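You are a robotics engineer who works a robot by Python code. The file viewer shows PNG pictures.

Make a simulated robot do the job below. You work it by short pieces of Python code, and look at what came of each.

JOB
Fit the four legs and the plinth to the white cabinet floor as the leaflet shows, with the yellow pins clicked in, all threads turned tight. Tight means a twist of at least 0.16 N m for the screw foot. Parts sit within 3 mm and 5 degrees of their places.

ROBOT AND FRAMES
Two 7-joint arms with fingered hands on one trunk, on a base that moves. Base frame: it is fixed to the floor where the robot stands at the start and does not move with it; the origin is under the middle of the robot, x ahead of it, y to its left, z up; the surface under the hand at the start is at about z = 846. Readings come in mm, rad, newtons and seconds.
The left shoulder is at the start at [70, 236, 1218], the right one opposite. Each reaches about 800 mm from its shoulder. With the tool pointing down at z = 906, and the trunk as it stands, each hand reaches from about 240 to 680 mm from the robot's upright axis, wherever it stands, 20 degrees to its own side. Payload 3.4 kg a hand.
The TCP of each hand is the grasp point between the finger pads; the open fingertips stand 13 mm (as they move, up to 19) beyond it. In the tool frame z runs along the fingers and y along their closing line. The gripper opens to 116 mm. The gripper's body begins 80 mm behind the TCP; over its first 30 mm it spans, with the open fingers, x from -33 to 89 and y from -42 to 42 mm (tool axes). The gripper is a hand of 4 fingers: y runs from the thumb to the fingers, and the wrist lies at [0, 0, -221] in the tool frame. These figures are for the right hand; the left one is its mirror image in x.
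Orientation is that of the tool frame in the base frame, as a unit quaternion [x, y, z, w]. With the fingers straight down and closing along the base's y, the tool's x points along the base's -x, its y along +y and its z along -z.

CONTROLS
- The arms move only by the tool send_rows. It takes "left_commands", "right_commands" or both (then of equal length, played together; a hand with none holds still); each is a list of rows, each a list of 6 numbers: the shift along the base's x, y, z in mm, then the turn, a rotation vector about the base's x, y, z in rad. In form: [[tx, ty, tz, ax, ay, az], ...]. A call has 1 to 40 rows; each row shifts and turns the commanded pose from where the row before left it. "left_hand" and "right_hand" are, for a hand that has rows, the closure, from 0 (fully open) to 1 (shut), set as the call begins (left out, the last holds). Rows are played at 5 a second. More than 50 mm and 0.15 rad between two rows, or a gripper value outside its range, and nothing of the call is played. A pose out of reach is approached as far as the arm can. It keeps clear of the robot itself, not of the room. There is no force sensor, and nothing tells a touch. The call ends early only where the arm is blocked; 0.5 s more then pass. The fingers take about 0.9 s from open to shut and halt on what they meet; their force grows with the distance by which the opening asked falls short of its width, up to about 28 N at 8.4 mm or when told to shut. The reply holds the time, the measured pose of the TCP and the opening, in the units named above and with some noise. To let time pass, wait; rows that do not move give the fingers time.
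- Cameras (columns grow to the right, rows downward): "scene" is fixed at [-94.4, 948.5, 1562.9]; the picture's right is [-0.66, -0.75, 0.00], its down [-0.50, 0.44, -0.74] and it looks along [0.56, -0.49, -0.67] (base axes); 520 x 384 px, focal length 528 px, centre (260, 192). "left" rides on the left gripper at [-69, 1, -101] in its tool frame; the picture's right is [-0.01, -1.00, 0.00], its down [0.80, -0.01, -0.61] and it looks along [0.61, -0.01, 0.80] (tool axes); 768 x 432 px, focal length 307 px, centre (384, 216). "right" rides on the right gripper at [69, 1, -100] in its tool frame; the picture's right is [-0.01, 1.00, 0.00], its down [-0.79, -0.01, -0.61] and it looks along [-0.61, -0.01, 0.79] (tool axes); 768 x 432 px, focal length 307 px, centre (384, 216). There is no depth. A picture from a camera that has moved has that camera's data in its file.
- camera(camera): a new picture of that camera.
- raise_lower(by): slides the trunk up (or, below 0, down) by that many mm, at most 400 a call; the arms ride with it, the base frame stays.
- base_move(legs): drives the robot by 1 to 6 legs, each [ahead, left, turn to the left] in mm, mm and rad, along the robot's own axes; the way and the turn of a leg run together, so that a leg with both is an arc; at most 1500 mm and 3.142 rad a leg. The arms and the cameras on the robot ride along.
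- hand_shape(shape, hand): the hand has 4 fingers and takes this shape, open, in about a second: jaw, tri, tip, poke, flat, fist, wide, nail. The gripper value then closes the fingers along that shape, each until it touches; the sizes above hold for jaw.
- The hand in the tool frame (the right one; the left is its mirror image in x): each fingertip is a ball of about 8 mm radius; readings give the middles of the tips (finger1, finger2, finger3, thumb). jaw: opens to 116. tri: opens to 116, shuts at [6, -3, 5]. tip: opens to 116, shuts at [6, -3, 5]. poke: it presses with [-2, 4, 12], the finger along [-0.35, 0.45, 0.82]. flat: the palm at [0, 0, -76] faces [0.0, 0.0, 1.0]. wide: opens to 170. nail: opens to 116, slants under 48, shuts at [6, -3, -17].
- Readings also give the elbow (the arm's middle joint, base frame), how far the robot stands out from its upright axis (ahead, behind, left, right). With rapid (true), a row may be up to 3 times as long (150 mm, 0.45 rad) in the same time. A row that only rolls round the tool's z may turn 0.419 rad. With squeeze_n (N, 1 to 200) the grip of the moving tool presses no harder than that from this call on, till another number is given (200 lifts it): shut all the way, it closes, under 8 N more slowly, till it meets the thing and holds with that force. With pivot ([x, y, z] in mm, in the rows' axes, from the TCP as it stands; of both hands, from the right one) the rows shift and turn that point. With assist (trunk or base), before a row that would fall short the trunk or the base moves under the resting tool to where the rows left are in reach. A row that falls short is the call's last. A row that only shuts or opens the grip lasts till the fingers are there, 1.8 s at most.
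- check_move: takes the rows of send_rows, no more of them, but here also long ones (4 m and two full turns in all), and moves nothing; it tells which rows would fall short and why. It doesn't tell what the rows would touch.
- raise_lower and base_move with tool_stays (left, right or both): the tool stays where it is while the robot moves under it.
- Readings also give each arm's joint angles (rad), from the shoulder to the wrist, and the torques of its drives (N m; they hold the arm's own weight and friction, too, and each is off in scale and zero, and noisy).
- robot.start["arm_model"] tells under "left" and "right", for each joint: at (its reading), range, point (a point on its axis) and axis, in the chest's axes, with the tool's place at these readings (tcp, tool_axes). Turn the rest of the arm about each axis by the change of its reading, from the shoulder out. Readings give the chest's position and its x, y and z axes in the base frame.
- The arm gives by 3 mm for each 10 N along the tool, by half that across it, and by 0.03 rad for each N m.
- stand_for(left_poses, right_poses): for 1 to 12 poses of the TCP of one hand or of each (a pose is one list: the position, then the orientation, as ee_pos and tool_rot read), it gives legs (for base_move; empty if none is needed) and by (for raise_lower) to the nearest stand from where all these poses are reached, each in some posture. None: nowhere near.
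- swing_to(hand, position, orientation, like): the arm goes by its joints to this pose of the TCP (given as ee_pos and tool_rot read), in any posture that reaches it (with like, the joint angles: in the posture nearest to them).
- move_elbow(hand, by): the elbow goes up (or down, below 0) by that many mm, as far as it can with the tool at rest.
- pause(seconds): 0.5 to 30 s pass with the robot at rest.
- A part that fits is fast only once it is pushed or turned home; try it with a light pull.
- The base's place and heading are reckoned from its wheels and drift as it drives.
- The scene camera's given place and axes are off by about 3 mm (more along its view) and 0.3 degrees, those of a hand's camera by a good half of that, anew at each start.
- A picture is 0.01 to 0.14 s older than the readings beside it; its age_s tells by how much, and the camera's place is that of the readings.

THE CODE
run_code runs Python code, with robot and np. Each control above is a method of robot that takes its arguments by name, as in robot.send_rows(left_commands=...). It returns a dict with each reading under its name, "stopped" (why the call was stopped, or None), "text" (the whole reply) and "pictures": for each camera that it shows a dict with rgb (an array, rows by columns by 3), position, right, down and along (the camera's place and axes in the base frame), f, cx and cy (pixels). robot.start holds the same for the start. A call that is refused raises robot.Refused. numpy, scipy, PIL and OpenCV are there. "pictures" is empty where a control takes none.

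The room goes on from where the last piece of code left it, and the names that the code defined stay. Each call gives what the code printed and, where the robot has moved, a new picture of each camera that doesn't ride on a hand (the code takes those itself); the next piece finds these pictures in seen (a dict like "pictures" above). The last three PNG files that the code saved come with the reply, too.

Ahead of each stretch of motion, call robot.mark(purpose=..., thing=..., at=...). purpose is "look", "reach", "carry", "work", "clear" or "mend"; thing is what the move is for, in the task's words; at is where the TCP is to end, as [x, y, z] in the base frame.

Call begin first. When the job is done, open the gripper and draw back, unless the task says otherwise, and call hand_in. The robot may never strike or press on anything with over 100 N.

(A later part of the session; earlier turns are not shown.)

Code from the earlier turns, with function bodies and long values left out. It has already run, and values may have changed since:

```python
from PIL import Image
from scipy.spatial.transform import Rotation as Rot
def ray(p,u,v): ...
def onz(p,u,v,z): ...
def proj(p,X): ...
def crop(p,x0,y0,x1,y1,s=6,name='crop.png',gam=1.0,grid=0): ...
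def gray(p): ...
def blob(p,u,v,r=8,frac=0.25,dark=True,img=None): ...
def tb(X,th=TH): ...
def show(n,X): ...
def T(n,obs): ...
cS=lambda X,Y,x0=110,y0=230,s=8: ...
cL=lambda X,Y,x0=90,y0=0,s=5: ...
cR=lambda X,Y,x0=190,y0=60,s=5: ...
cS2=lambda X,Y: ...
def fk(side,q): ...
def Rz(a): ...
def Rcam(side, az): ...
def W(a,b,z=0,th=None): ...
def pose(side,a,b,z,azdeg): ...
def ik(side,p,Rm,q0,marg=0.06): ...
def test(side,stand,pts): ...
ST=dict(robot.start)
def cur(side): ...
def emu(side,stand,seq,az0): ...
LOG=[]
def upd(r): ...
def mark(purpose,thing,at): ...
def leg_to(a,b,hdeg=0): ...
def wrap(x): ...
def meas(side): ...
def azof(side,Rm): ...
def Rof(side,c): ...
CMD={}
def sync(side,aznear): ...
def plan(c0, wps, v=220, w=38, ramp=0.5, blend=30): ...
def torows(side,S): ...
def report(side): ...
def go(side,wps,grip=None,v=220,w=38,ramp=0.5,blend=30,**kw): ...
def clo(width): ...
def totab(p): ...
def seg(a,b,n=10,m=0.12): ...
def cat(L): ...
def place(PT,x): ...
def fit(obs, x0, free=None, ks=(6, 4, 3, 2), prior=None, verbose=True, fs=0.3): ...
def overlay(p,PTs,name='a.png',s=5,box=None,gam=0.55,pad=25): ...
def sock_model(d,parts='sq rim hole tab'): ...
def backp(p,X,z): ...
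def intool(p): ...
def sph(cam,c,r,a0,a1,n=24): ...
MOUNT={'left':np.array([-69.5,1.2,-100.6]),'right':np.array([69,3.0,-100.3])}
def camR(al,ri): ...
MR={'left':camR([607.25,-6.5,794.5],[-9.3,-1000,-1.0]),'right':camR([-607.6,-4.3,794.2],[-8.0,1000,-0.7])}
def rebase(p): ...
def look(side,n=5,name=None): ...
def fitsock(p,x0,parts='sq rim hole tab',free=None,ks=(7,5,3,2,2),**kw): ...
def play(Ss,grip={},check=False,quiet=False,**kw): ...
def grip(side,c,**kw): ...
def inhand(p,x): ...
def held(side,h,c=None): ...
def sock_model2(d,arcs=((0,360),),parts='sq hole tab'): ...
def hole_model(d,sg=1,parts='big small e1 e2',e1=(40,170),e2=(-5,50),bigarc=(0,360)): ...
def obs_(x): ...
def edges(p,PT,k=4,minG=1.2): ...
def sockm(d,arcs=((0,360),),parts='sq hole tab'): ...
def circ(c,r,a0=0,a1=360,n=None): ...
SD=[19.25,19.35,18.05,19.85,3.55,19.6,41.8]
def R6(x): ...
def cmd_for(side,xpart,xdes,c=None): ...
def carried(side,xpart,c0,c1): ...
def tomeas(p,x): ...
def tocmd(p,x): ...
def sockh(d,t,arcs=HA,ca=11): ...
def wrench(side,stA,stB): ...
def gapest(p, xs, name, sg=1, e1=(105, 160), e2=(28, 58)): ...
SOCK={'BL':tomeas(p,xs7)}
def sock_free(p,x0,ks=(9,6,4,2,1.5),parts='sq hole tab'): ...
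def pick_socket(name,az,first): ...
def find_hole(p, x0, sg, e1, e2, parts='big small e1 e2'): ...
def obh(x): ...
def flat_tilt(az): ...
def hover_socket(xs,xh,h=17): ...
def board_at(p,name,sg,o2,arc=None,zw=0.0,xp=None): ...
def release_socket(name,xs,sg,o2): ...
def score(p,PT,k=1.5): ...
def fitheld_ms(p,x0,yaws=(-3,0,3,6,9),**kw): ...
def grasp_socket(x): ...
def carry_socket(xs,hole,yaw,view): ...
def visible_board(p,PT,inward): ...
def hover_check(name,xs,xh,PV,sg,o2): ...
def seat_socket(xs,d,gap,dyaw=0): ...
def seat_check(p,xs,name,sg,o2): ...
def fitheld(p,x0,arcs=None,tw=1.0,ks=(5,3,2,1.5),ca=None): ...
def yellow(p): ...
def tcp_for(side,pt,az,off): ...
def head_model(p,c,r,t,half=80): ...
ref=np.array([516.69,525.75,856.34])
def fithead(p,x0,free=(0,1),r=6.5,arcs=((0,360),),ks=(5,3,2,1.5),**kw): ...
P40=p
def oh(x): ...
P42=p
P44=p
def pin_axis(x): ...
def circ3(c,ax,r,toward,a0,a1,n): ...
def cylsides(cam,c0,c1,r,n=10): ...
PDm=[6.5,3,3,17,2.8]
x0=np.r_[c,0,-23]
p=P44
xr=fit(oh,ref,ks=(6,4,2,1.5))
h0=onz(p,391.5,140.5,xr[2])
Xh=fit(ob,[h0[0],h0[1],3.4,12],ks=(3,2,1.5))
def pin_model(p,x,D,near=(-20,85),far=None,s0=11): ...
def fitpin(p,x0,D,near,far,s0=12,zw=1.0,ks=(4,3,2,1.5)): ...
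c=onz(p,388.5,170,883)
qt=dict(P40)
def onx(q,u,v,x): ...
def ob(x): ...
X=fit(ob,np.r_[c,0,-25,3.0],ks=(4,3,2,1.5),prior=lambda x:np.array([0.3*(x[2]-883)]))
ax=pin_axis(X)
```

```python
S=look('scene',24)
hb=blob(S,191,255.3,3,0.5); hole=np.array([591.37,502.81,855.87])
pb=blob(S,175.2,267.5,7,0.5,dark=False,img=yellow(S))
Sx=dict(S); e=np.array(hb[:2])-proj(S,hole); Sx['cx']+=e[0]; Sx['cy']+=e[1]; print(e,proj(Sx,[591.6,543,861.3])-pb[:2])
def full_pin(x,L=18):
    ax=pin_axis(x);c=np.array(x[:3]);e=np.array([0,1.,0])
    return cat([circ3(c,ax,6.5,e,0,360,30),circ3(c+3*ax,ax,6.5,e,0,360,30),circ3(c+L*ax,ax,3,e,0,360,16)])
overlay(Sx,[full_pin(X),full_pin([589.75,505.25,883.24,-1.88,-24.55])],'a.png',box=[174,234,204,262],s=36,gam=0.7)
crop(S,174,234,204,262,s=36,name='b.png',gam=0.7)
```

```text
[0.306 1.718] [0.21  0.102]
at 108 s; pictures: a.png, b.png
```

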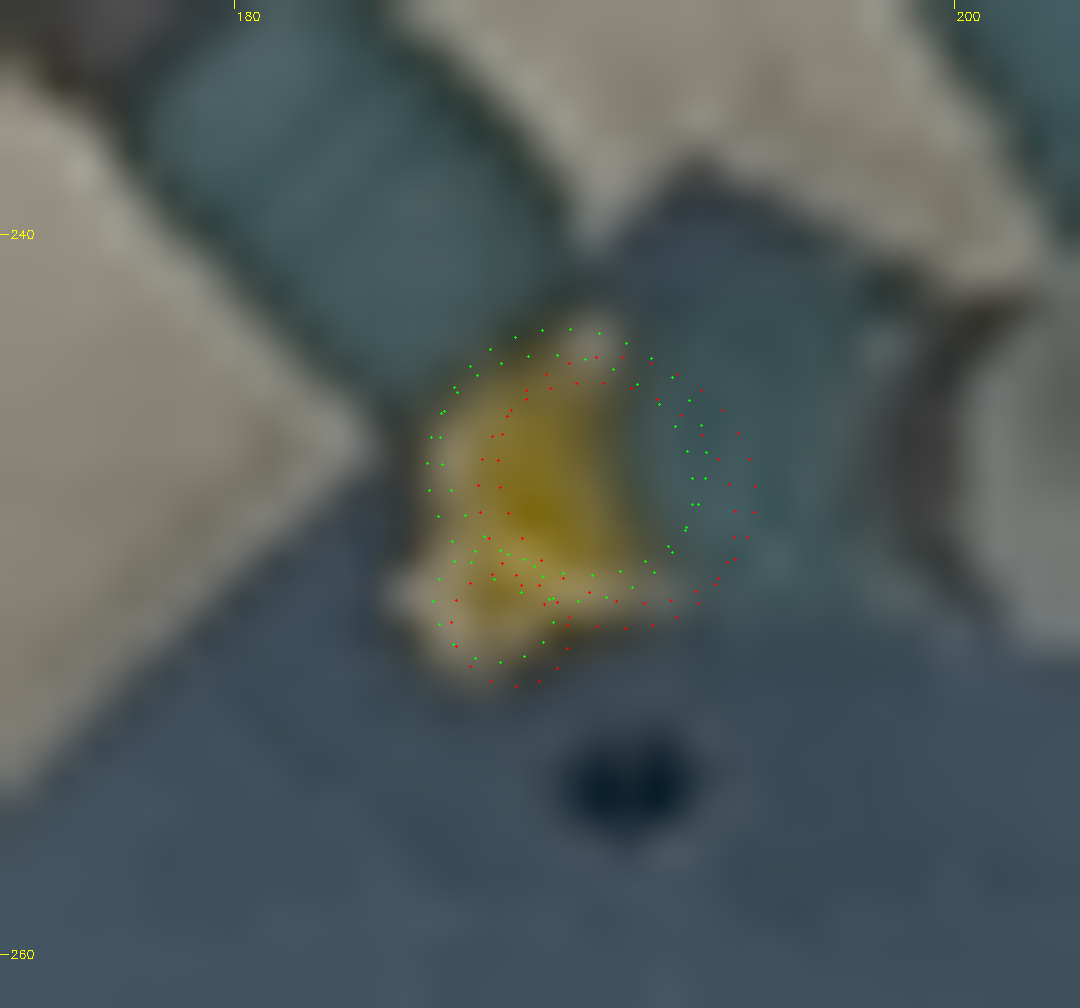

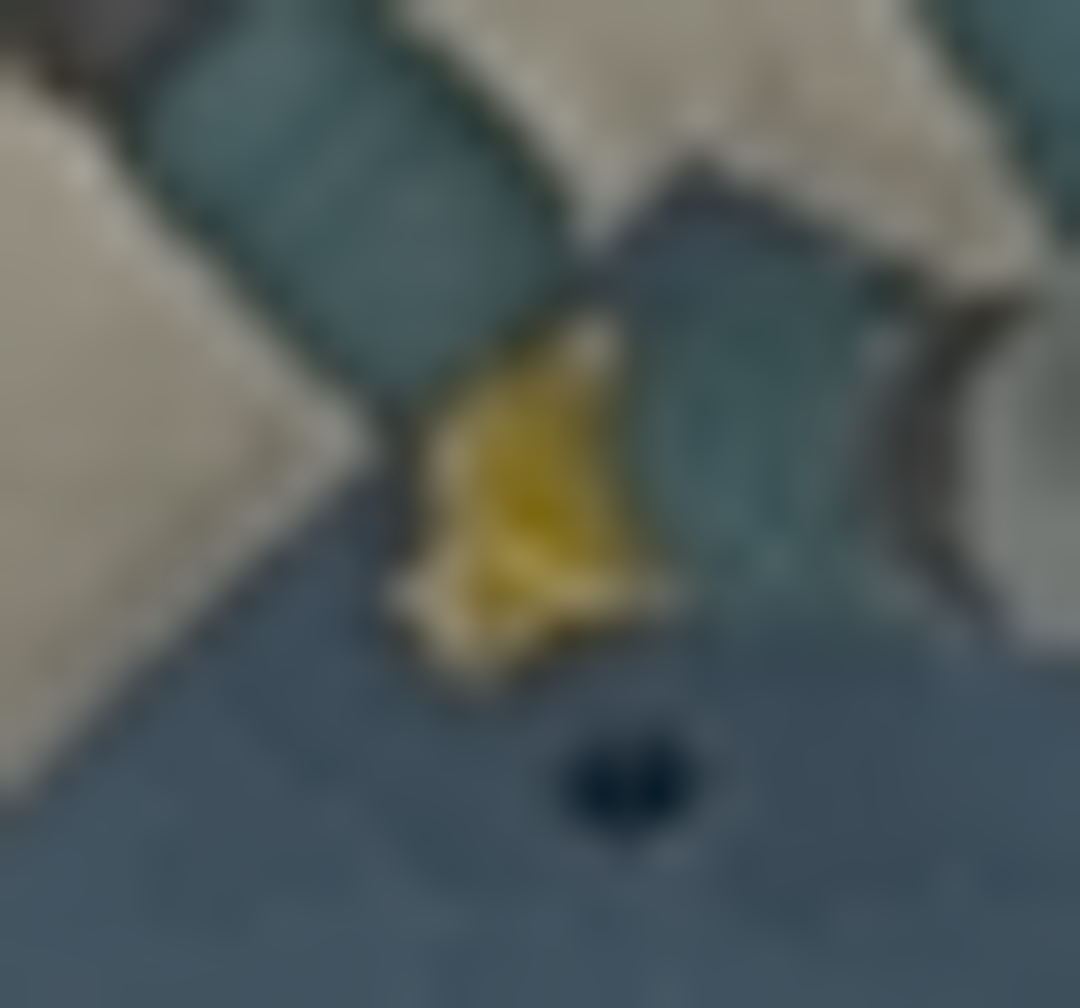

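```python
r=upd(robot.pause(seconds=0.5)); print(ST['clock'],ST['left_fingertips'])
q=look('left',8); P45=q
crop(q,355,125,435,205,s=12,name='b.png',gam=0.8,grid=10)
XP=np.array([589.7,504.9,882.7,0,-25])
def fitpin(p,x0,zw=3.0,near=(-100,25),far=(-52,-20),ks=(4,3,2,1.5)):
    x0=np.array(x0,float)
    x=fit(lambda x:[(p,pin_model(p,x,[6.5,1.5,3.08,18,3.05],near,far,12))],x0,ks=ks,prior=lambda x:np.array([zw*(x[2]-x0[2])]))
    print('tip',x[:3]+18*pin_axis(x)); return x
a=fitpin(P44,XP); b=fitpin(P45,XP)
```

```text
108.7 [[-18.7, 9.1, -17.8], [18.6, 5.5, -18.0], [18.8, -6.4, -18.3], [-18.8, -12.0, -19.6]]
pic 50 left off [ 0.9 -1.4 -0.8] rot [-0.06  0.24  0.25]
fit [589.54 504.78 882.69  -0.62 -25.74] n 58 med 0.154 in 0.97 sd [0.04 0.04 0.07 0.16 0.2 ]
tip [597.356 504.594 866.48 ]
fit [589.29 504.83 882.7   -0.19 -27.16] n 57 med 0.136 in 0.96 sd [0.04 0.04 0.07 0.13 0.19]
tip [597.505 504.777 866.688]
at 109 s; pictures: scene, b.png
```

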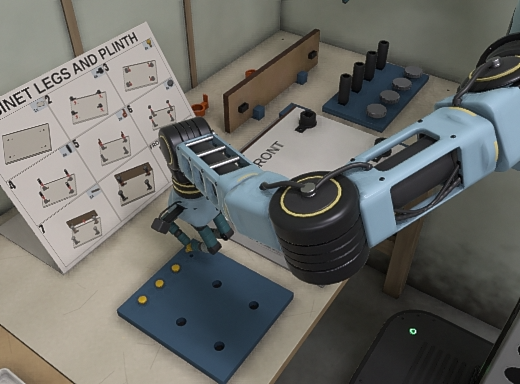

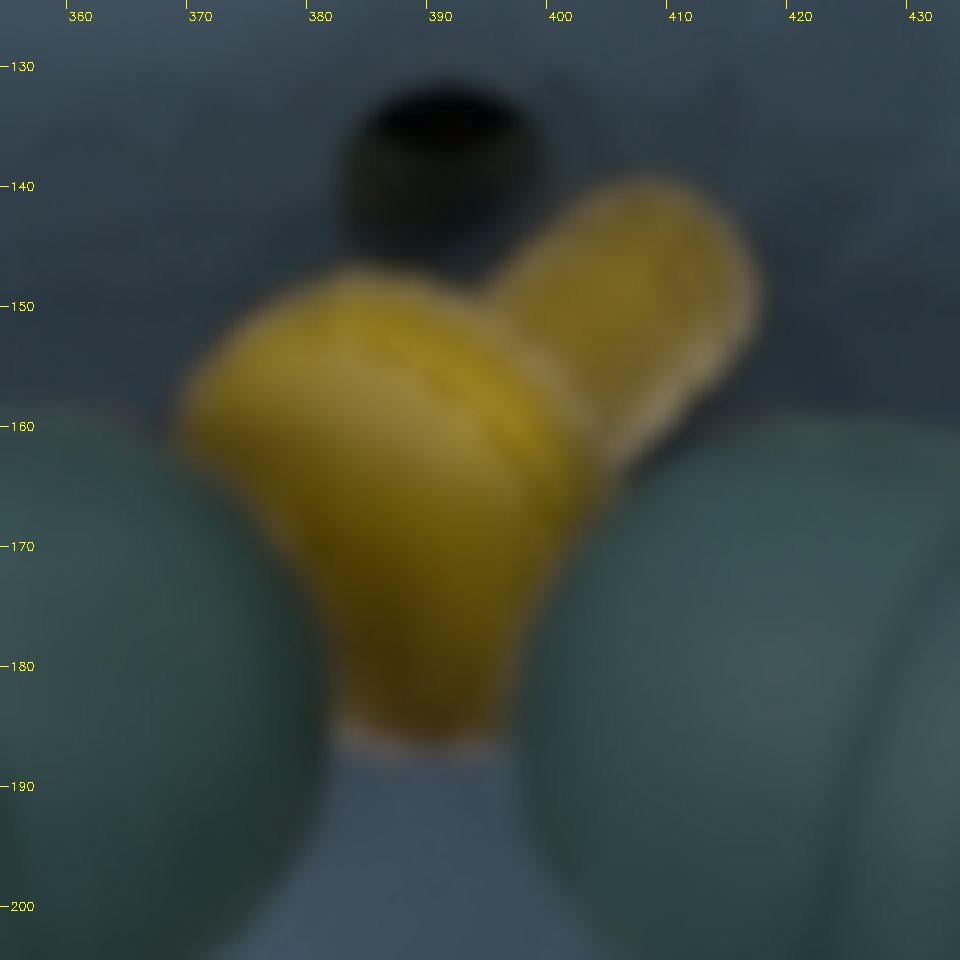

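```python
def pin_cmd(x,tip_des,c=None,side='left',ax_des=(0,0,-1.),L=18):
    c=CMD[side] if c is None else c
    ax=pin_axis(x); tip=np.array(x[:3])+L*ax; ad=np.array(ax_des,float)
    v=np.cross(ax,ad); D=Rot.from_rotvec(v/max(np.linalg.norm(v),1e-9)*np.arctan2(np.linalg.norm(v),ax@ad)).as_matrix()
    Rn=D@Rof(side,c); pn=np.array(tip_des)-D@(tip-c[:3])
    return np.r_[pn,split(side,Rn,c[3])]
def split(side,Rn,aznear):
    z=Rn[:,2]; v=np.cross([0,0,-1.],z); t=v/max(np.linalg.norm(v),1e-9)*np.arctan2(np.linalg.norm(v),-z[2])
    az=azof(side,Rot.from_rotvec(-t).as_matrix()@Rn); az=aznear+np.degrees(wrap(np.radians(az-aznear)))
    return np.r_[az,np.degrees(t[:2])]
def pin_carried(x,c0,c1,side='left'):
    D=Rof(side,c1)@Rof(side,c0).T; ax=D@pin_axis(x); v=np.cross([0,0,-1.],ax); t=v/max(np.linalg.norm(v),1e-9)*np.arctan2(np.linalg.norm(v),-ax[2])
    return np.r_[c1[:3]+D@(np.array(x[:3])-c0[:3]),np.degrees(t[:2])]
xpin=b.copy(); xpin[4]=-28; xpin[:3]=[597.45,505.0,867.2]-18*pin_axis(xpin)
c0=CMD['left'].copy()
cn=pin_cmd(xpin,hole+4.5*np.array([0.35,0.42,0.84])); print(cn)
mark('mend','yellow pin',W(*cn[:3]))
go('left',[cn],w=42,ramp=0.3,squeeze_n=2); print(ST['left_fingertips'])
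q=look('left',8); P46=q; xpin2=pin_carried(xpin,c0,CMD['left'])
xpin2=fitpin(q,xpin2)
overlay(q,[pin_model(q,xpin2,[6.5,1.5,3.08,18,3.05],(-100,25),(-52,-20),12),circ(hole,3.7)],'b.png',s=12,pad=15,gam=0.7)
```

```text
[586.564 483.168 865.912  90.      0.186  28.   ]
left cmd [586.56 483.17 865.91  90.     0.19  28.  ] meas-cmd [ 2.  -1.7 -0.2] rot [0.21 0.16 0.27] grip 3.2 t 110.5
   q [1.169, 0.82, -1.403, 1.044, -1.639, 1.801, 0.23] tau [12.91, 2.16, 4.14, 0.4, 0.02, 0.29, -0.01]
[[-18.7, 9.1, -17.8], [19.6, 6.1, -16.2], [18.7, -6.8, -17.4], [-18.8, -11.0, -16.2]]
pic 51 left off [ 1.6 -2.  -0.8] rot [0.18 0.13 0.3 ]
fit [594.29 506.31 879.41   0.38   0.36] n 52 med 0.238 in 0.81 sd [0.22 0.21 0.38 0.3  0.43]
tip [594.177 506.433 861.41 ]
at 110 s; pictures: scene, b.png
```

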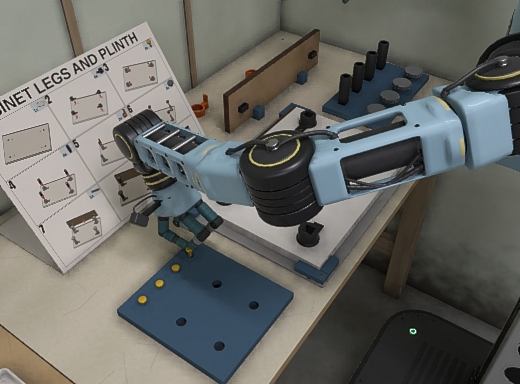

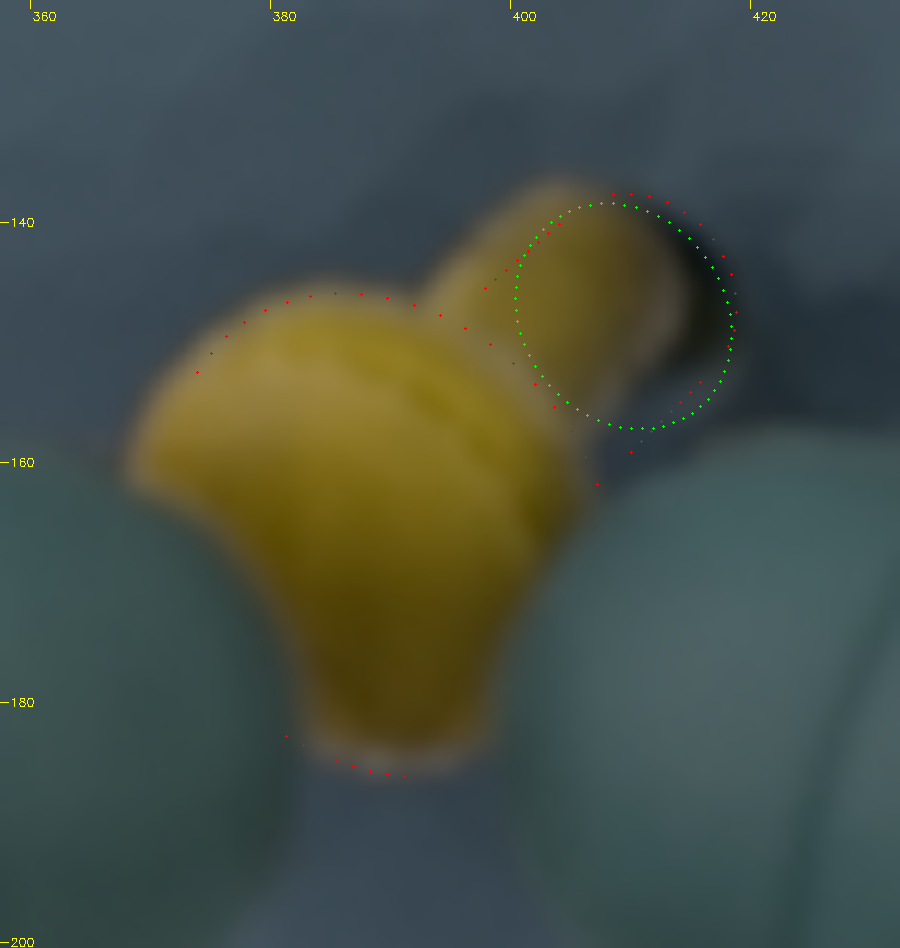

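```python
def yel(p):
    q=dict(p); I=(p['f32']/255)**2.2; y=np.clip(I[:,:,0]-1.15*I[:,:,2],0,None); q['lin2.20']=np.repeat(y[:,:,None],3,2); return q
PINd=[6.5,1.5,3.08,18,3.05]
def fitpin(p,x0,zw=3.0,near=(-100,25),far=(-52,-20),s0=12):
    x0=np.array(x0,float); pr=lambda x:np.array([zw*(x[2]-x0[2])]); q=yel(p)
    x=fit(lambda x:[(q,pin_model(p,x,[6.2,1.5,2.8,18,2.8],near,far,s0))],x0,ks=(6,4,3),prior=pr,verbose=False)
    x=fit(lambda x:[(p,pin_model(p,x,PINd,near,far,s0))],x,ks=(1.5,1.2),prior=pr)
    print('tip',x[:3]+18*pin_axis(x)); return x
x0=pin_carried(xpin,c0,CMD['left'])
a=fitpin(P46,x0)
r=upd(robot.pause(seconds=0.7)); print(ST['clock'],ST['left_fingertips'])
q=look('left',8); P47=q; b=fitpin(q,np.r_[a[:2],x0[2],a[3:]])
overlay(q,[pin_model(q,b,PINd,(-100,25),(-52,-20),12),circ(hole,3.7)],'b.png',s=12,pad=15,gam=0.7)
```

```text
fit [593.95 506.02 878.94  -0.17   6.52] n 57 med 0.139 in 0.96 sd [0.11 0.12 0.21 0.18 0.21]
tip [591.908 505.965 861.06 ]
111.2 [[-18.7, 9.1, -17.8], [19.6, 6.1, -16.2], [18.7, -6.8, -17.4], [-18.8, -11.0, -16.2]]
pic 52 left off [ 1.8 -2.1 -1.4] rot [0.21 0.07 0.2 ]
fit [594.   506.01 878.97  -0.24   6.71] n 57 med 0.164 in 0.95 sd [0.13 0.14 0.25 0.23 0.26]
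tip [591.894 505.929 861.093]
at 111 s; pictures: scene, b.png
```

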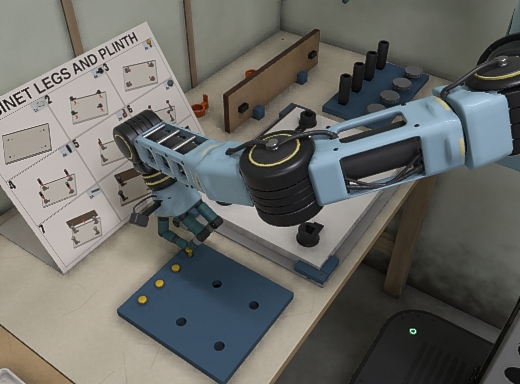

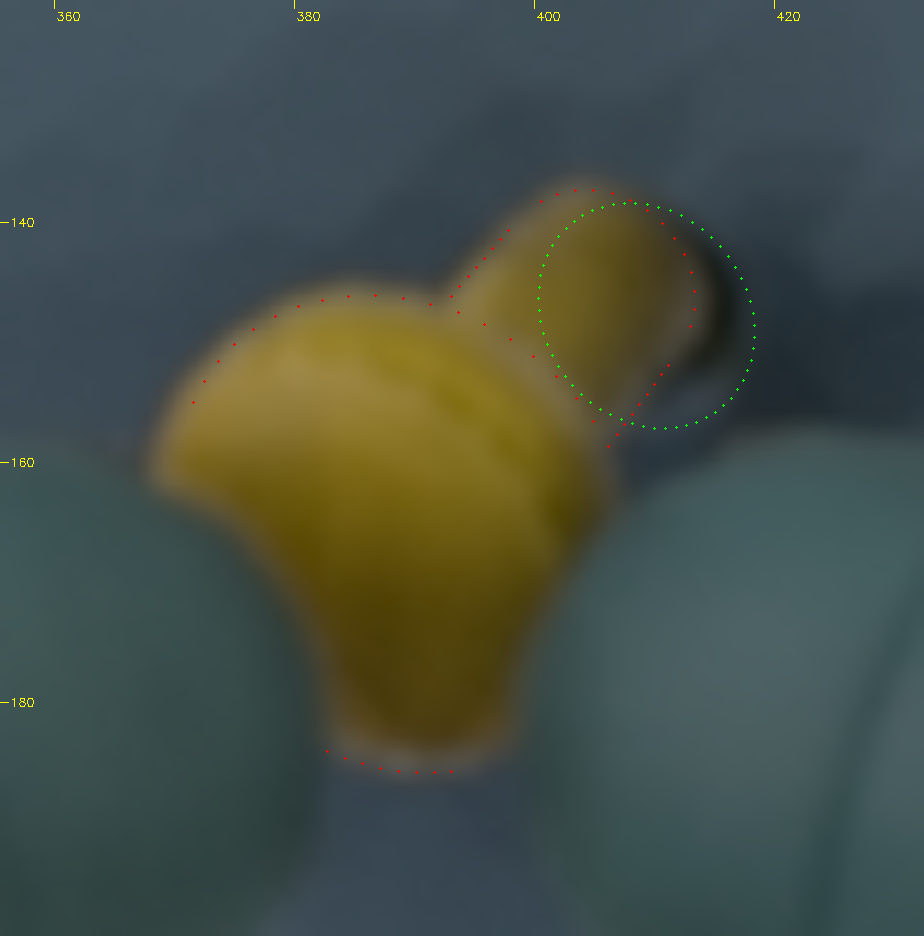

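```python
def tabhole(x): return np.array(x[:3])+Rz(np.radians(x[3]))@[32,0,-20]
print({k:np.round(tabhole(v),1) for k,v in SOCK.items()})
xpin=b.copy(); c0=CMD['left'].copy()
th_=np.array([442.8,325.8,868.1])
cn=pin_cmd(xpin,th_+[0,0,12]); print(cn)
mark('carry','yellow pin',W(*(cn[:3]-[0,0,20])))
go('left',[dict(c=np.r_[c0[:2],c0[2]+48,c0[3:]],v=110,r=18),dict(c=np.r_[cn[:2],c0[2]+48,cn[3:]],r=15),dict(c=cn,v=70)],v=200,ramp=0.55)
print(ST['left_fingertips'])
p=look('left',8,name='a.png'); P48=p; xpin2=fitpin(p,pin_carried(xpin,c0,CMD['left']))
```

```text
{'BL': array([441.3, 324.3, 868.2]), 'FL': array([627.2, 323.9, 869. ]), 'FR': array([626.5,  79.7, 869.2]), 'BR': array([441.6,  78. , 869.2])}
[436.948 303.019 884.167  90.071   0.408  21.29 ]
left cmd [436.95 303.02 884.17  90.07   0.41  21.29] meas-cmd [-0.3 -2.  -0.8] rot [0.28 0.14 0.18] grip 3.4 t 114.0
   q [1.023, 1.002, -1.391, 2.096, -1.644, 1.653, 1.091] tau [8.71, 2.46, 4.7, 1.72, 0.23, 0.08, 0.02]
[[-18.7, 9.1, -17.8], [19.6, 6.1, -16.2], [18.7, -6.8, -17.4], [-19.0, -12.3, -18.4]]
pic 53 left off [ 0.5 -2.8 -0.4] rot [0.32 0.16 0.1 ]
fit [442.64 325.72 898.07   1.02  -3.66] n 56 med 0.102 in 0.98 sd [0.03 0.03 0.05 0.09 0.12]
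tip [443.794 326.044 880.114]
at 114 s; pictures: scene, a.png
```

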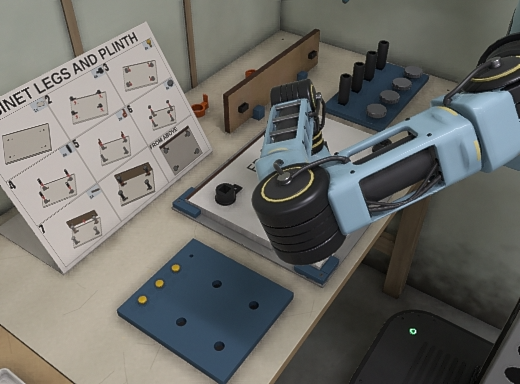

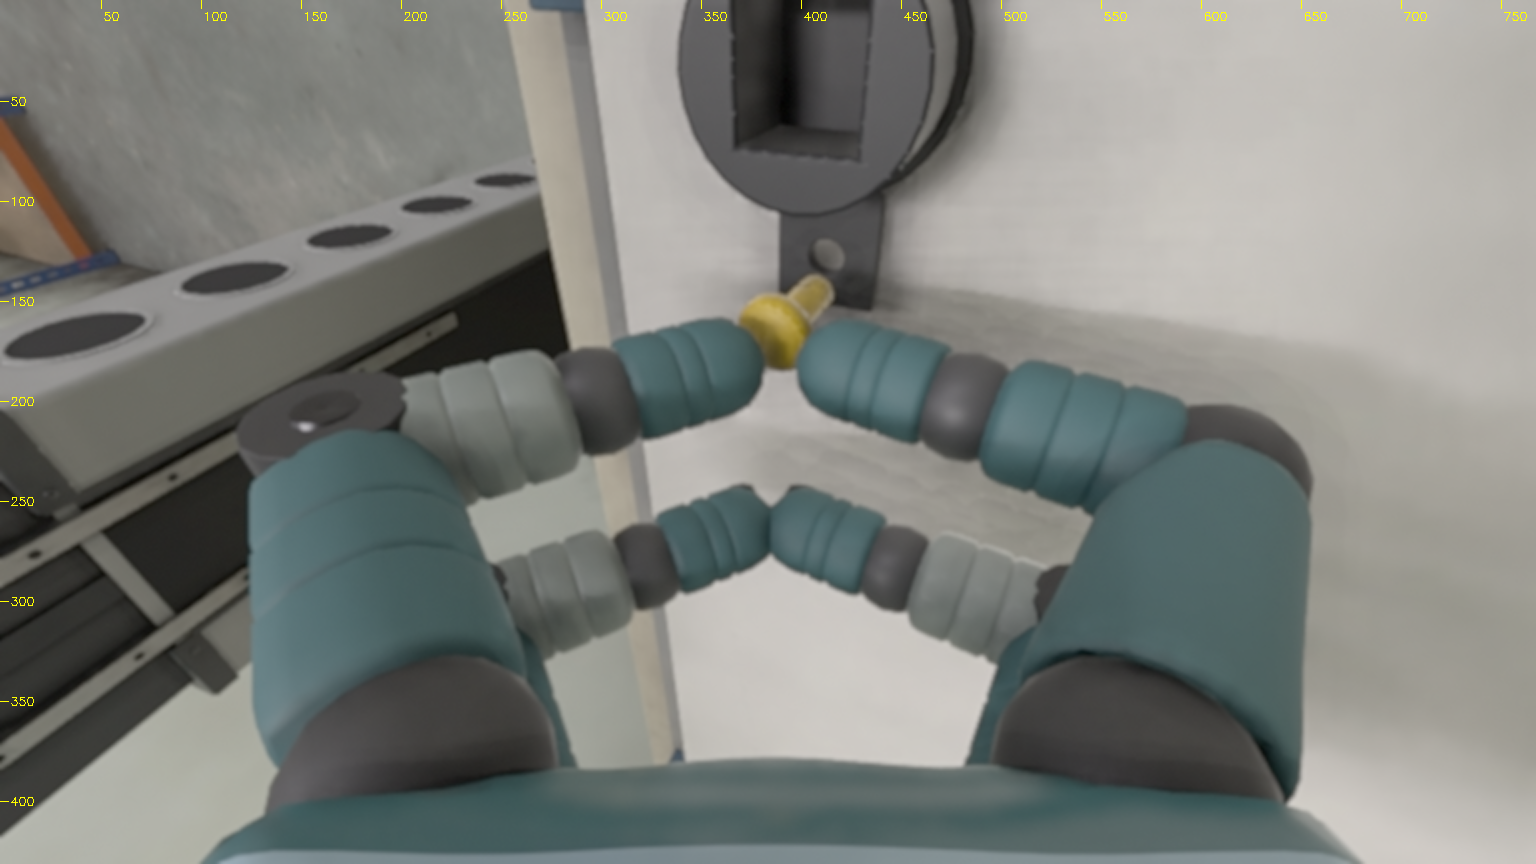

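```python
def sock_pinview(parts='sq rim hole tab'):
    sx,sy,r1,h,rh,tw,tl=SD; a,b=sx/2,sy/2; L=[]
    L+=[seg([a,b,0],[-a,b,0],16),seg([-a,-b,0],[a,-b,0],16),seg([a,-b,0],[a,b,0],12),circ([0,0,0],r1,-120,120,40)]
    if 'hole' in parts: L+=[circ([32,0,-h],rh,n=30)]
    if 'tab' in parts: L+=[seg([26,tw/2,-h],[tl,tw/2,-h]),seg([26,-tw/2,-h],[tl,-tw/2,-h])]
    return cat(L)
def fitsock2(p,x0,parts='hole tab',rng=4):
    M=sock_pinview(parts); best=None
    import io,contextlib
    for da in (-rng/2,0,rng/2):
        for db in (-rng/2,0,rng/2):
            x=fit(lambda x:[(p,place(M,x))],np.array(x0[:4])+[da,db,0,0],ks=(5,3,2,1.5),verbose=False,prior=lambda x:np.array([0.3*(x[2]-x0[2]),0.3*(x[3]-x0[3])]))
            s=score(p,place(M,x))
            if best is None or s>best[0]: best=(s,x)
    print('socket',np.round(best[1],2),'score',round(best[0],2),'hole',tabhole(best[1])); return best[1]
xs=fitsock2(p,tocmd(p,SOCK['BL']))
h0=tabhole(xs); hh=fit(lambda x:[(p,circ([x[0],x[1],h0[2]],x[2],n=30))],[h0[0],h0[1],3.55],ks=(2,1.5))
overlay(p,[place(sock_pinview(),xs),pin_model(p,xpin2,PINd,(-100,25),(-52,-20),12)],'a.png',s=7,pad=10,gam=0.7)
```

```text
socket [442.06 360.07 890.21 -89.16] score 0.72 hole [442.53  328.071 870.211]
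fit [442.26 328.39   3.6 ] n 27 med 0.248 in 0.74 sd [0.07 0.1  0.08]
at 114 s; pictures: a.png
```

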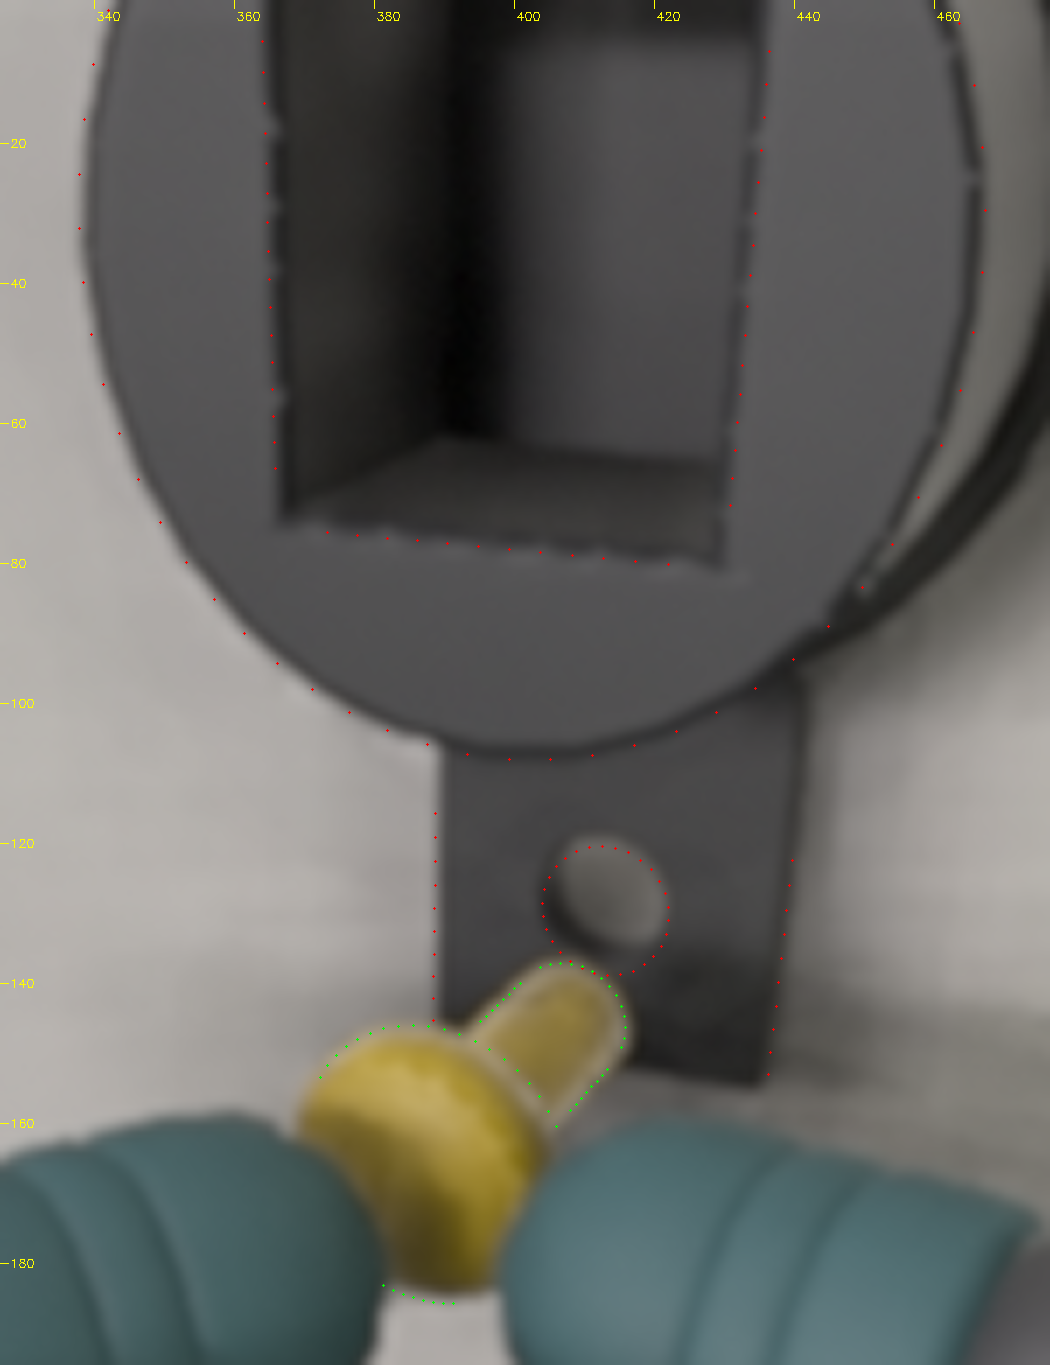

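```python
def unit(v): return np.array(v)/np.linalg.norm(v)
def hole_from(p,xs,z=None,corr=(0,0,0)):
    h=tabhole(xs)+corr
    return h if z is None else backp(p,h,z)
hcorr=np.array([hh[0]-h0[0],hh[1]-h0[1],0])*0.7
H=hole_from(p,xs,869.4,hcorr); print(H)
xpin=xpin2.copy(); c0=CMD['left'].copy()
ad=unit(0.8*np.array([0,0,-1.])+0.2*pin_axis(xpin))
cn=pin_cmd(xpin,H,ax_des=ad)
u=unit(cn[:3]+Rof('left',cn)@MOUNT['left']-H); print(u)
cn[:3]+=u*3.0/u[2]
go('left',[cn],v=20,ramp=0.3)
p=look('left',8); P49=p; xpin=fitpin(p,pin_carried(xpin,c0,CMD['left']))
xs2=fitsock2(p,xs,parts='',rng=2); H2=hole_from(p,xs2,869.4+xs2[2]-xs[2],hcorr); print(H2)
tip=xpin[:3]+18*pin_axis(xpin); print('tip along the ray at the mouth',backp(p,tip,H2[2])-H2,'height',tip[2]-H2[2])
overlay(p,[place(sock_pinview(),xs2),pin_model(p,xpin,PINd,(-100,25),(-52,-20),12),circ(H2,3.55)],'a.png',s=7,pad=10,gam=0.7)
```

```text
[442.113 327.975 869.4  ]
[0.298 0.419 0.857]
left cmd [436.54 306.48 877.13  89.91  -0.37  24.22] meas-cmd [ 0.3 -2.6  0.9] rot [0.26 0.15 0.  ] grip 3.4 t 115.1
   q [1.009, 0.993, -1.395, 2.039, -1.609, 1.655, 1.04] tau [9.04, 1.86, 4.66, 1.61, 0.36, 0.24, 0.0]
pic 54 left off [ 0.6 -2.9  0.4] rot [ 0.25  0.13 -0.01]
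fit [443.07 329.42 890.39   0.73  -0.78] n 55 med 0.115 in 0.98 sd [0.05 0.03 0.05 0.12 0.21]
tip [443.319 329.646 872.396]
socket [442.2  360.51 889.82 -89.48] score 0.86 hole [442.491 328.513 869.822]
[442.017 328.35  869.011]
tip along the ray at the mouth [ 0.125 -0.333  0.   ] height 3.3848984944239646
at 115 s; pictures: scene, a.png
```

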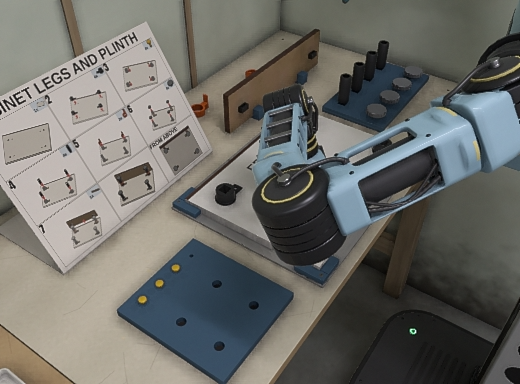

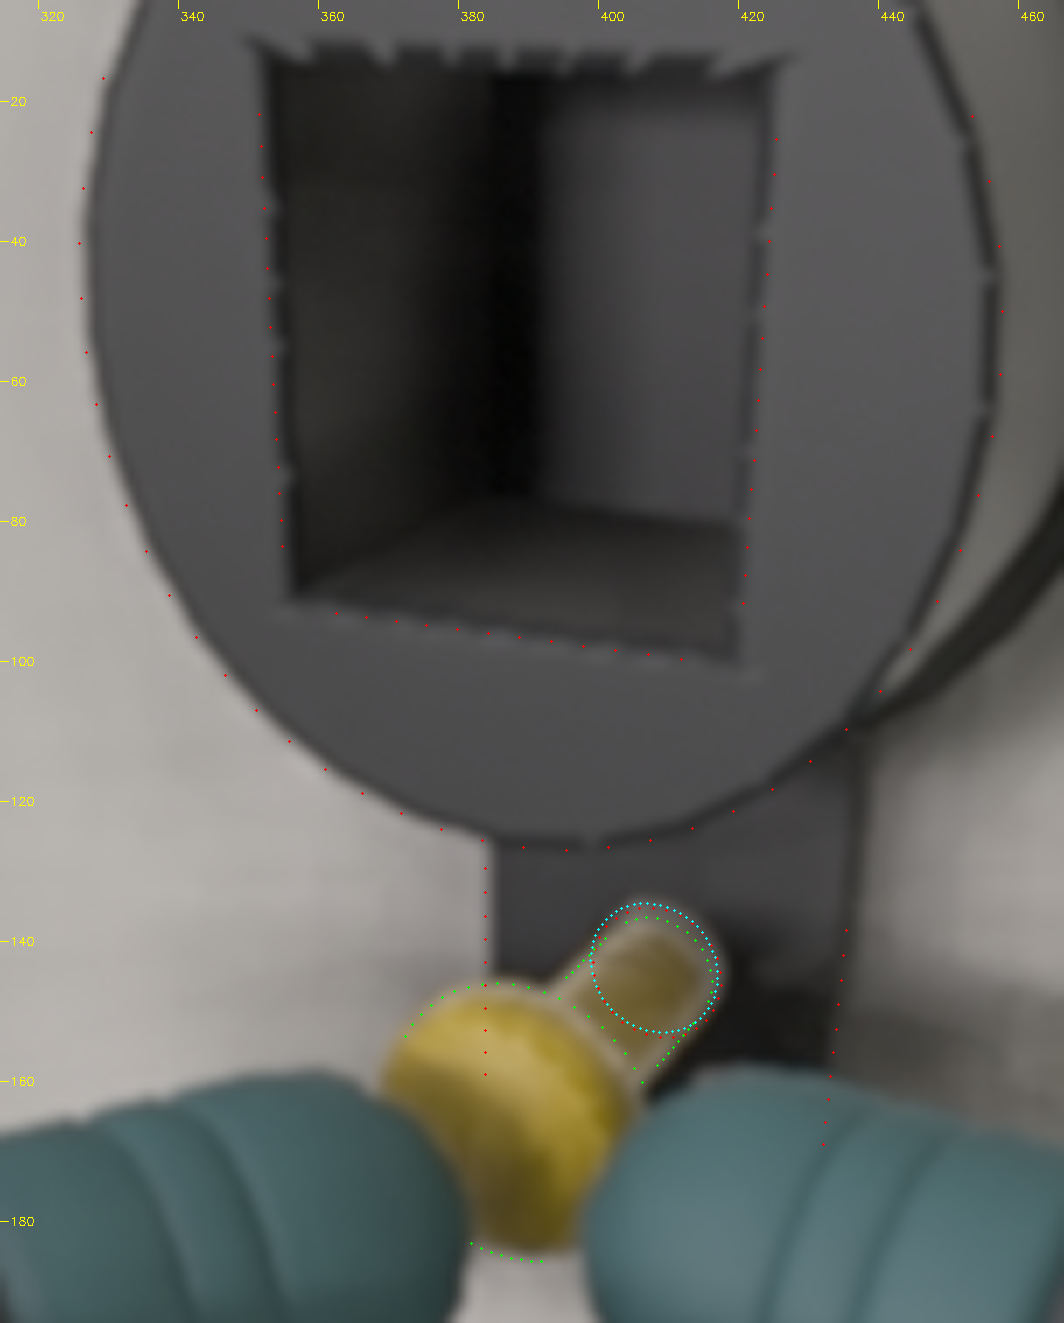

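```python
c0=CMD['left'].copy(); u=unit(p['position']-tip); err=backp(p,tip,H2[2])-H2
d1=-u*(tip[2]-H2[2]+0.9)/u[2]-0.8*err
go('left',[dict(c=c0+np.r_[d1,0,0,0],r=0.3),c0+np.r_[d1+[0.15,0.2,-2.0],0,0,0]],v=6,ramp=0.2)
p=look('left',8); P50=p
xs3=fitsock2(p,xs2,parts='',rng=1); H3=hole_from(p,xs3,869.4+xs3[2]-xs[2],hcorr); print(H3)
xq=pin_carried(xpin,c0,CMD['left']); print('if rigid',xq,xq[:3]+18*pin_axis(xq),ST['left_fingertips'])
overlay(p,[pin_model(p,xq,PINd,(-100,25),(-52,-20),12),circ(H3,3.55)],'a.png',s=12,pad=20,gam=0.7)
crop(p,350,115,440,205,s=12,name='b.png',gam=0.7)
```

```text
left cmd [435.1  304.88 870.84  89.91  -0.37  24.22] meas-cmd [-0.1 -1.4  1.4] rot [ 0.32  0.06 -0.01] grip 3.8 t 116.7
   q [1.0, 0.99, -1.4, 2.039, -1.621, 1.646, 1.042] tau [8.33, 2.27, 4.12, 0.97, -0.08, 0.12, -0.04]
pic 55 left off [-0.4 -1.9  1.7] rot [0.35 0.09 0.01]
socket [442.92 359.71 887.98 -89.48] score 0.86 hole [443.215 327.71  867.976]
[442.746 327.537 867.165]
if rigid [441.635 327.82  884.108   0.732  -0.777] [441.879 328.05  866.111] [[-18.7, 9.1, -17.8], [19.6, 6.1, -16.2], [18.7, -6.8, -17.4], [-18.8, -10.6, -18.1]]
at 117 s; pictures: scene, a.png, b.png
```

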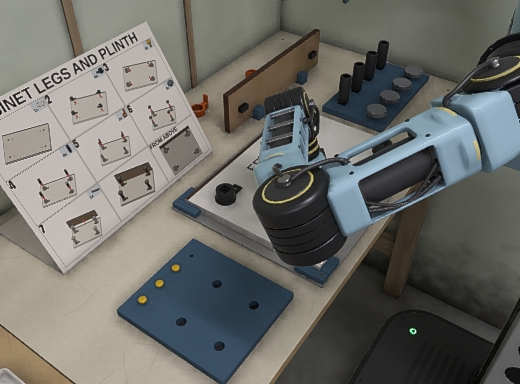

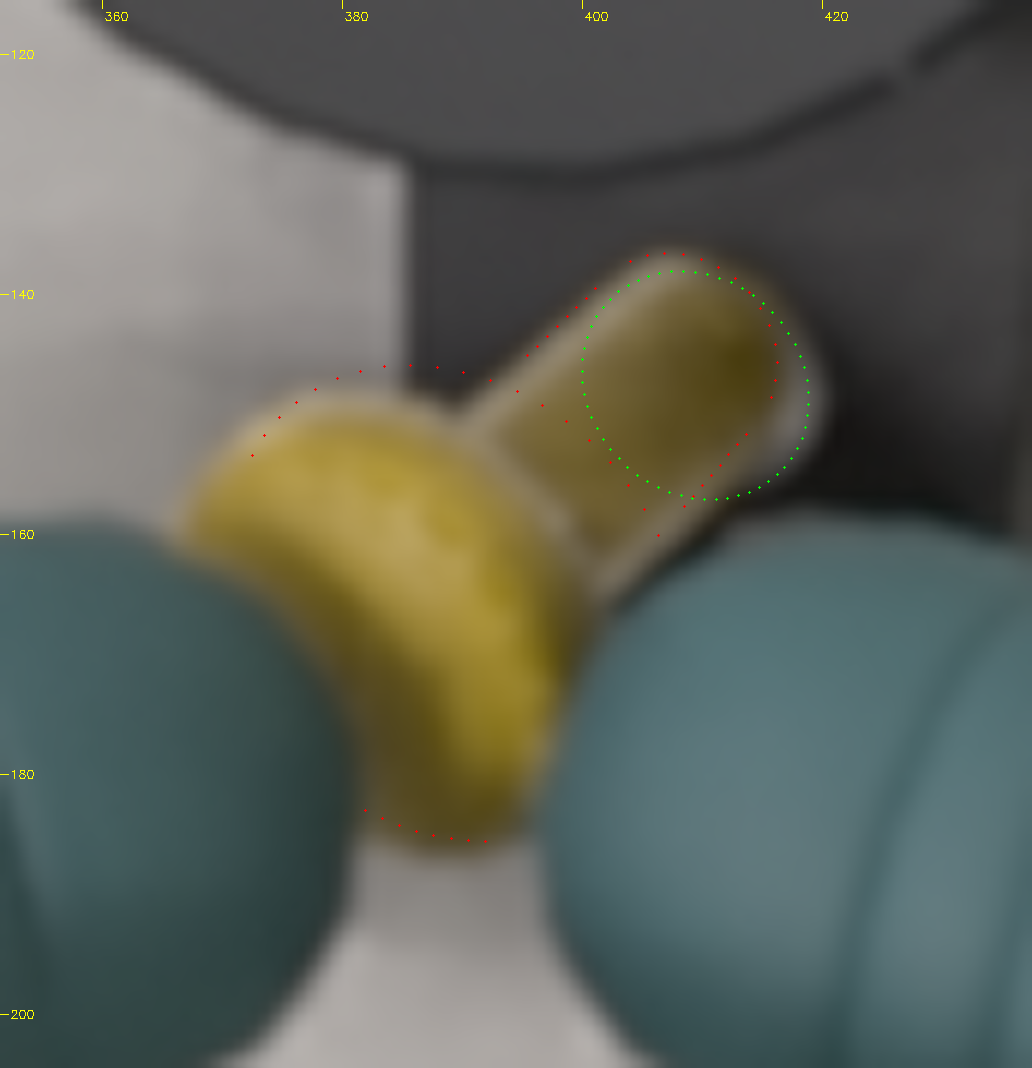

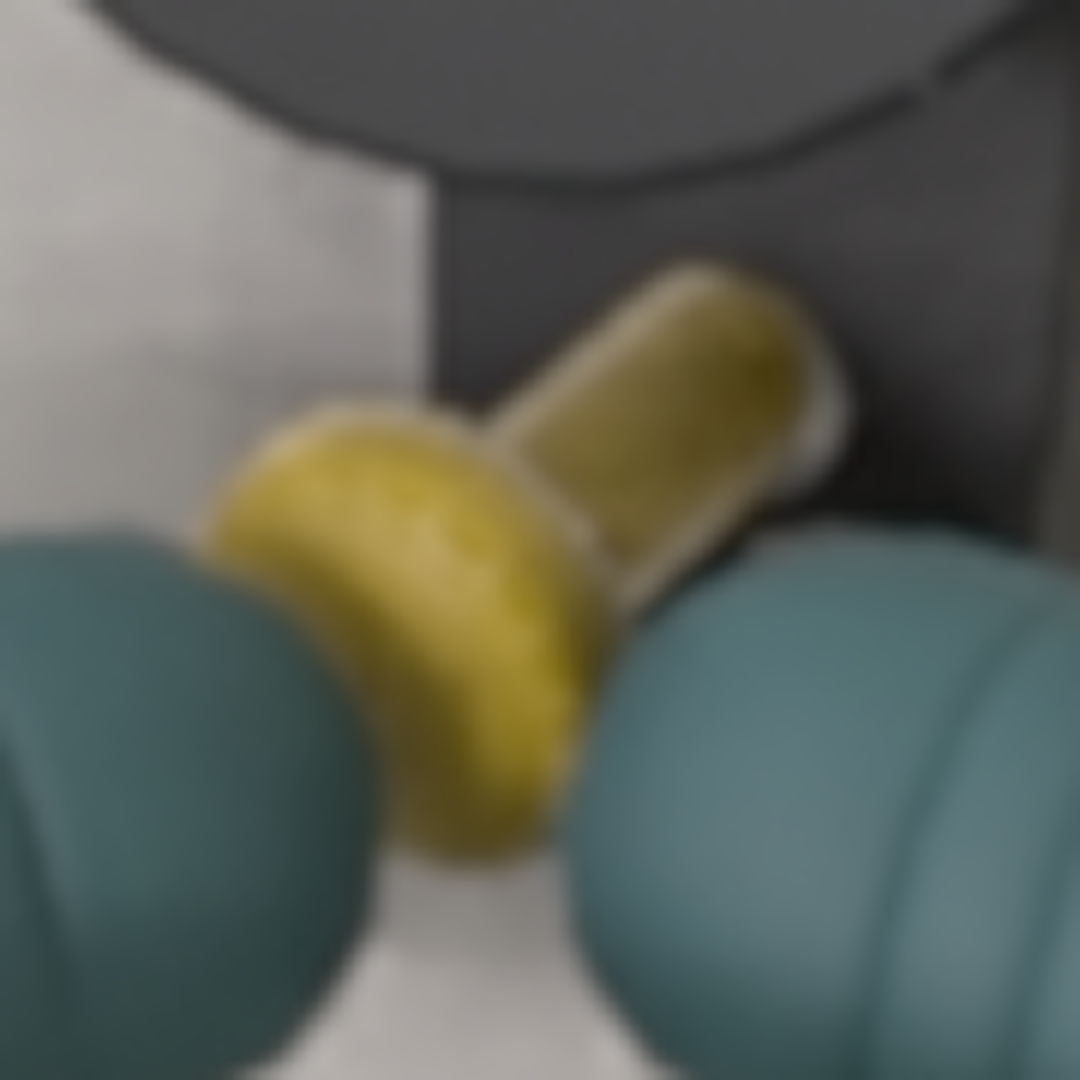

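```python
print(wrench('left',LOG[-2],LOG[-1]))
def pin_model2(p,x,D,near,far,top=None,s0=11,tip=True):
    rh,th,rs,L,re=D; ax=pin_axis(x); c=np.array(x[:3]); v=p['position']-c
    M=[circ3(c+ax*th,ax,rh,v,*near,20)]
    if far: M.append(circ3(c,ax,rh,-v,*far,8))
    if top: M.append(circ3(c,ax,rh,v,*top,12))
    M+=cylsides(p['position'],c+ax*s0,c+ax*(L-1.5),rs,10)
    if tip: M+=[circ3(c+ax*L,ax,re,v,-70,70,14)]
    return cat(M)
ims=[]
for q in (P42,P45,P48,P49,P50):
    im=crop(q,355,125,430,200,s=8,name=None,gam=1.0); g=im.astype(float).sum(2); g=np.clip((g-60)/(480-60),0,1)
    ims.append(np.concatenate([im,np.repeat((255*g)[:,:,None],3,2).astype(np.uint8)],0))
Image.fromarray(np.concatenate(ims[1:],1)[:600]).save('a.png')
for z in (884,885.5,887):
    x=fitpin(P50,np.r_[backp(P50,[440.3,327.5,884.5],z),0,-10],near=(-85,30),far=(-75,-35),s0=10)
overlay(P50,[pin_model2(P50,x,PINd,(-85,30),(-75,-35),(-80,60),10),circ(H3,3.55)],'b.png',s=12,pad=12,gam=0.7)
```

```text
[ 0.578  0.606 -3.603]
fit [440.71 327.46 885.27   4.05  -8.02] n 56 med 0.169 in 0.89 sd [0.11 0.14 0.26 0.2  0.29]
tip [443.216 328.732 867.495]
fit [440.79 327.58 885.49   4.04  -7.95] n 56 med 0.188 in 0.91 sd [0.06 0.06 0.09 0.23 0.32]
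tip [443.276 328.844 867.706]
fit [440.76 327.54 885.43   4.05  -7.96] n 56 med 0.188 in 0.89 sd [0.12 0.16 0.3  0.23 0.32]
tip [443.256 328.811 867.644]
at 117 s; pictures: b.png
```

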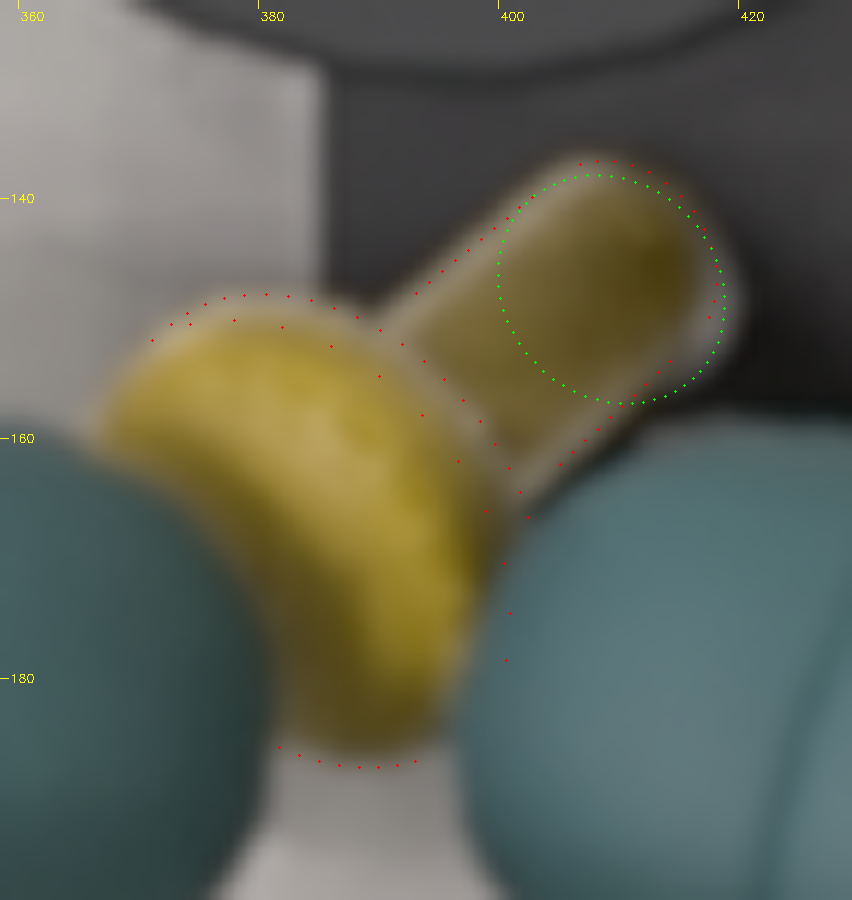

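```python
xq=np.array([440.76,327.54,885.43,4.05,-7.96]); c0=CMD['left'].copy()
ad=unit(0.7*np.array([0,0,-1.])+0.3*pin_axis(xq))
cn=pin_cmd(xq,np.array([443.1,327.6,867.6])+[0,0,2.6],ax_des=ad); print(cn)
mark('mend','yellow pin',W(*cn[:3]))
go('left',[dict(c=c0+[0,0,2.2,0,0,0],r=0.3),cn],v=8,w=20,ramp=0.2)
def pin_state(xs_prev,xq,near=(-85,30),far=(-70,-30)):
    p=look('left',8)
    xs_=fitsock2(p,xs_prev,parts='',rng=1); H_=hole_from(p,xs_,xs_[2]-20.6,hcorr)
    x=fitpin(p,xq,zw=1.5,near=near,far=far,s0=10.5); tip=x[:3]+18*pin_axis(x)
    print('hole',H_,'tip-hole',tip-H_,'along ray',backp(p,tip,H_[2])-H_,ST['left_fingertips'])
    overlay(p,[pin_model2(p,x,PINd,near,far,None,10.5),circ(H_,3.55)],'a.png',s=12,pad=12,gam=0.7)
    return p,xs_,H_,x,tip
p,xs3,H3,xpin,tip=pin_state(xs3+[0,0,1.5,0],pin_carried(xq,c0,CMD['left']))
```

```text
[435.352 303.883 875.348  89.308  -3.015  29.807]
left cmd [435.35 303.88 875.35  89.31  -3.02  29.81] meas-cmd [ 1.  -1.4 -0.1] rot [0.02 0.08 0.05] grip 3.2 t 118.7
   q [1.011, 0.97, -1.408, 1.946, -1.515, 1.656, 0.958] tau [9.14, 2.48, 4.69, 1.88, 0.3, 0.11, -0.01]
pic 56 left off [ 0.9 -2.2 -0.9] rot [0.02 0.05 0.01]
socket [442.7  359.71 890.13 -88.9 ] score 0.92 hole [443.315 327.719 870.129]
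fit [442.67 327.18 888.24   4.86  -2.68] n 48 med 0.183 in 0.96 sd [0.12 0.12 0.19 0.28 0.34]
tip [443.512 328.704 870.321]
hole [442.847 327.604 869.529] tip-hole [0.665 1.1   0.793] along ray [0.302 0.657 0.   ] [[-18.6, 7.6, -18.4], [19.6, 6.1, -16.2], [18.7, -6.8, -17.4], [-19.0, -11.8, -16.9]]
at 119 s; pictures: scene, a.png
```

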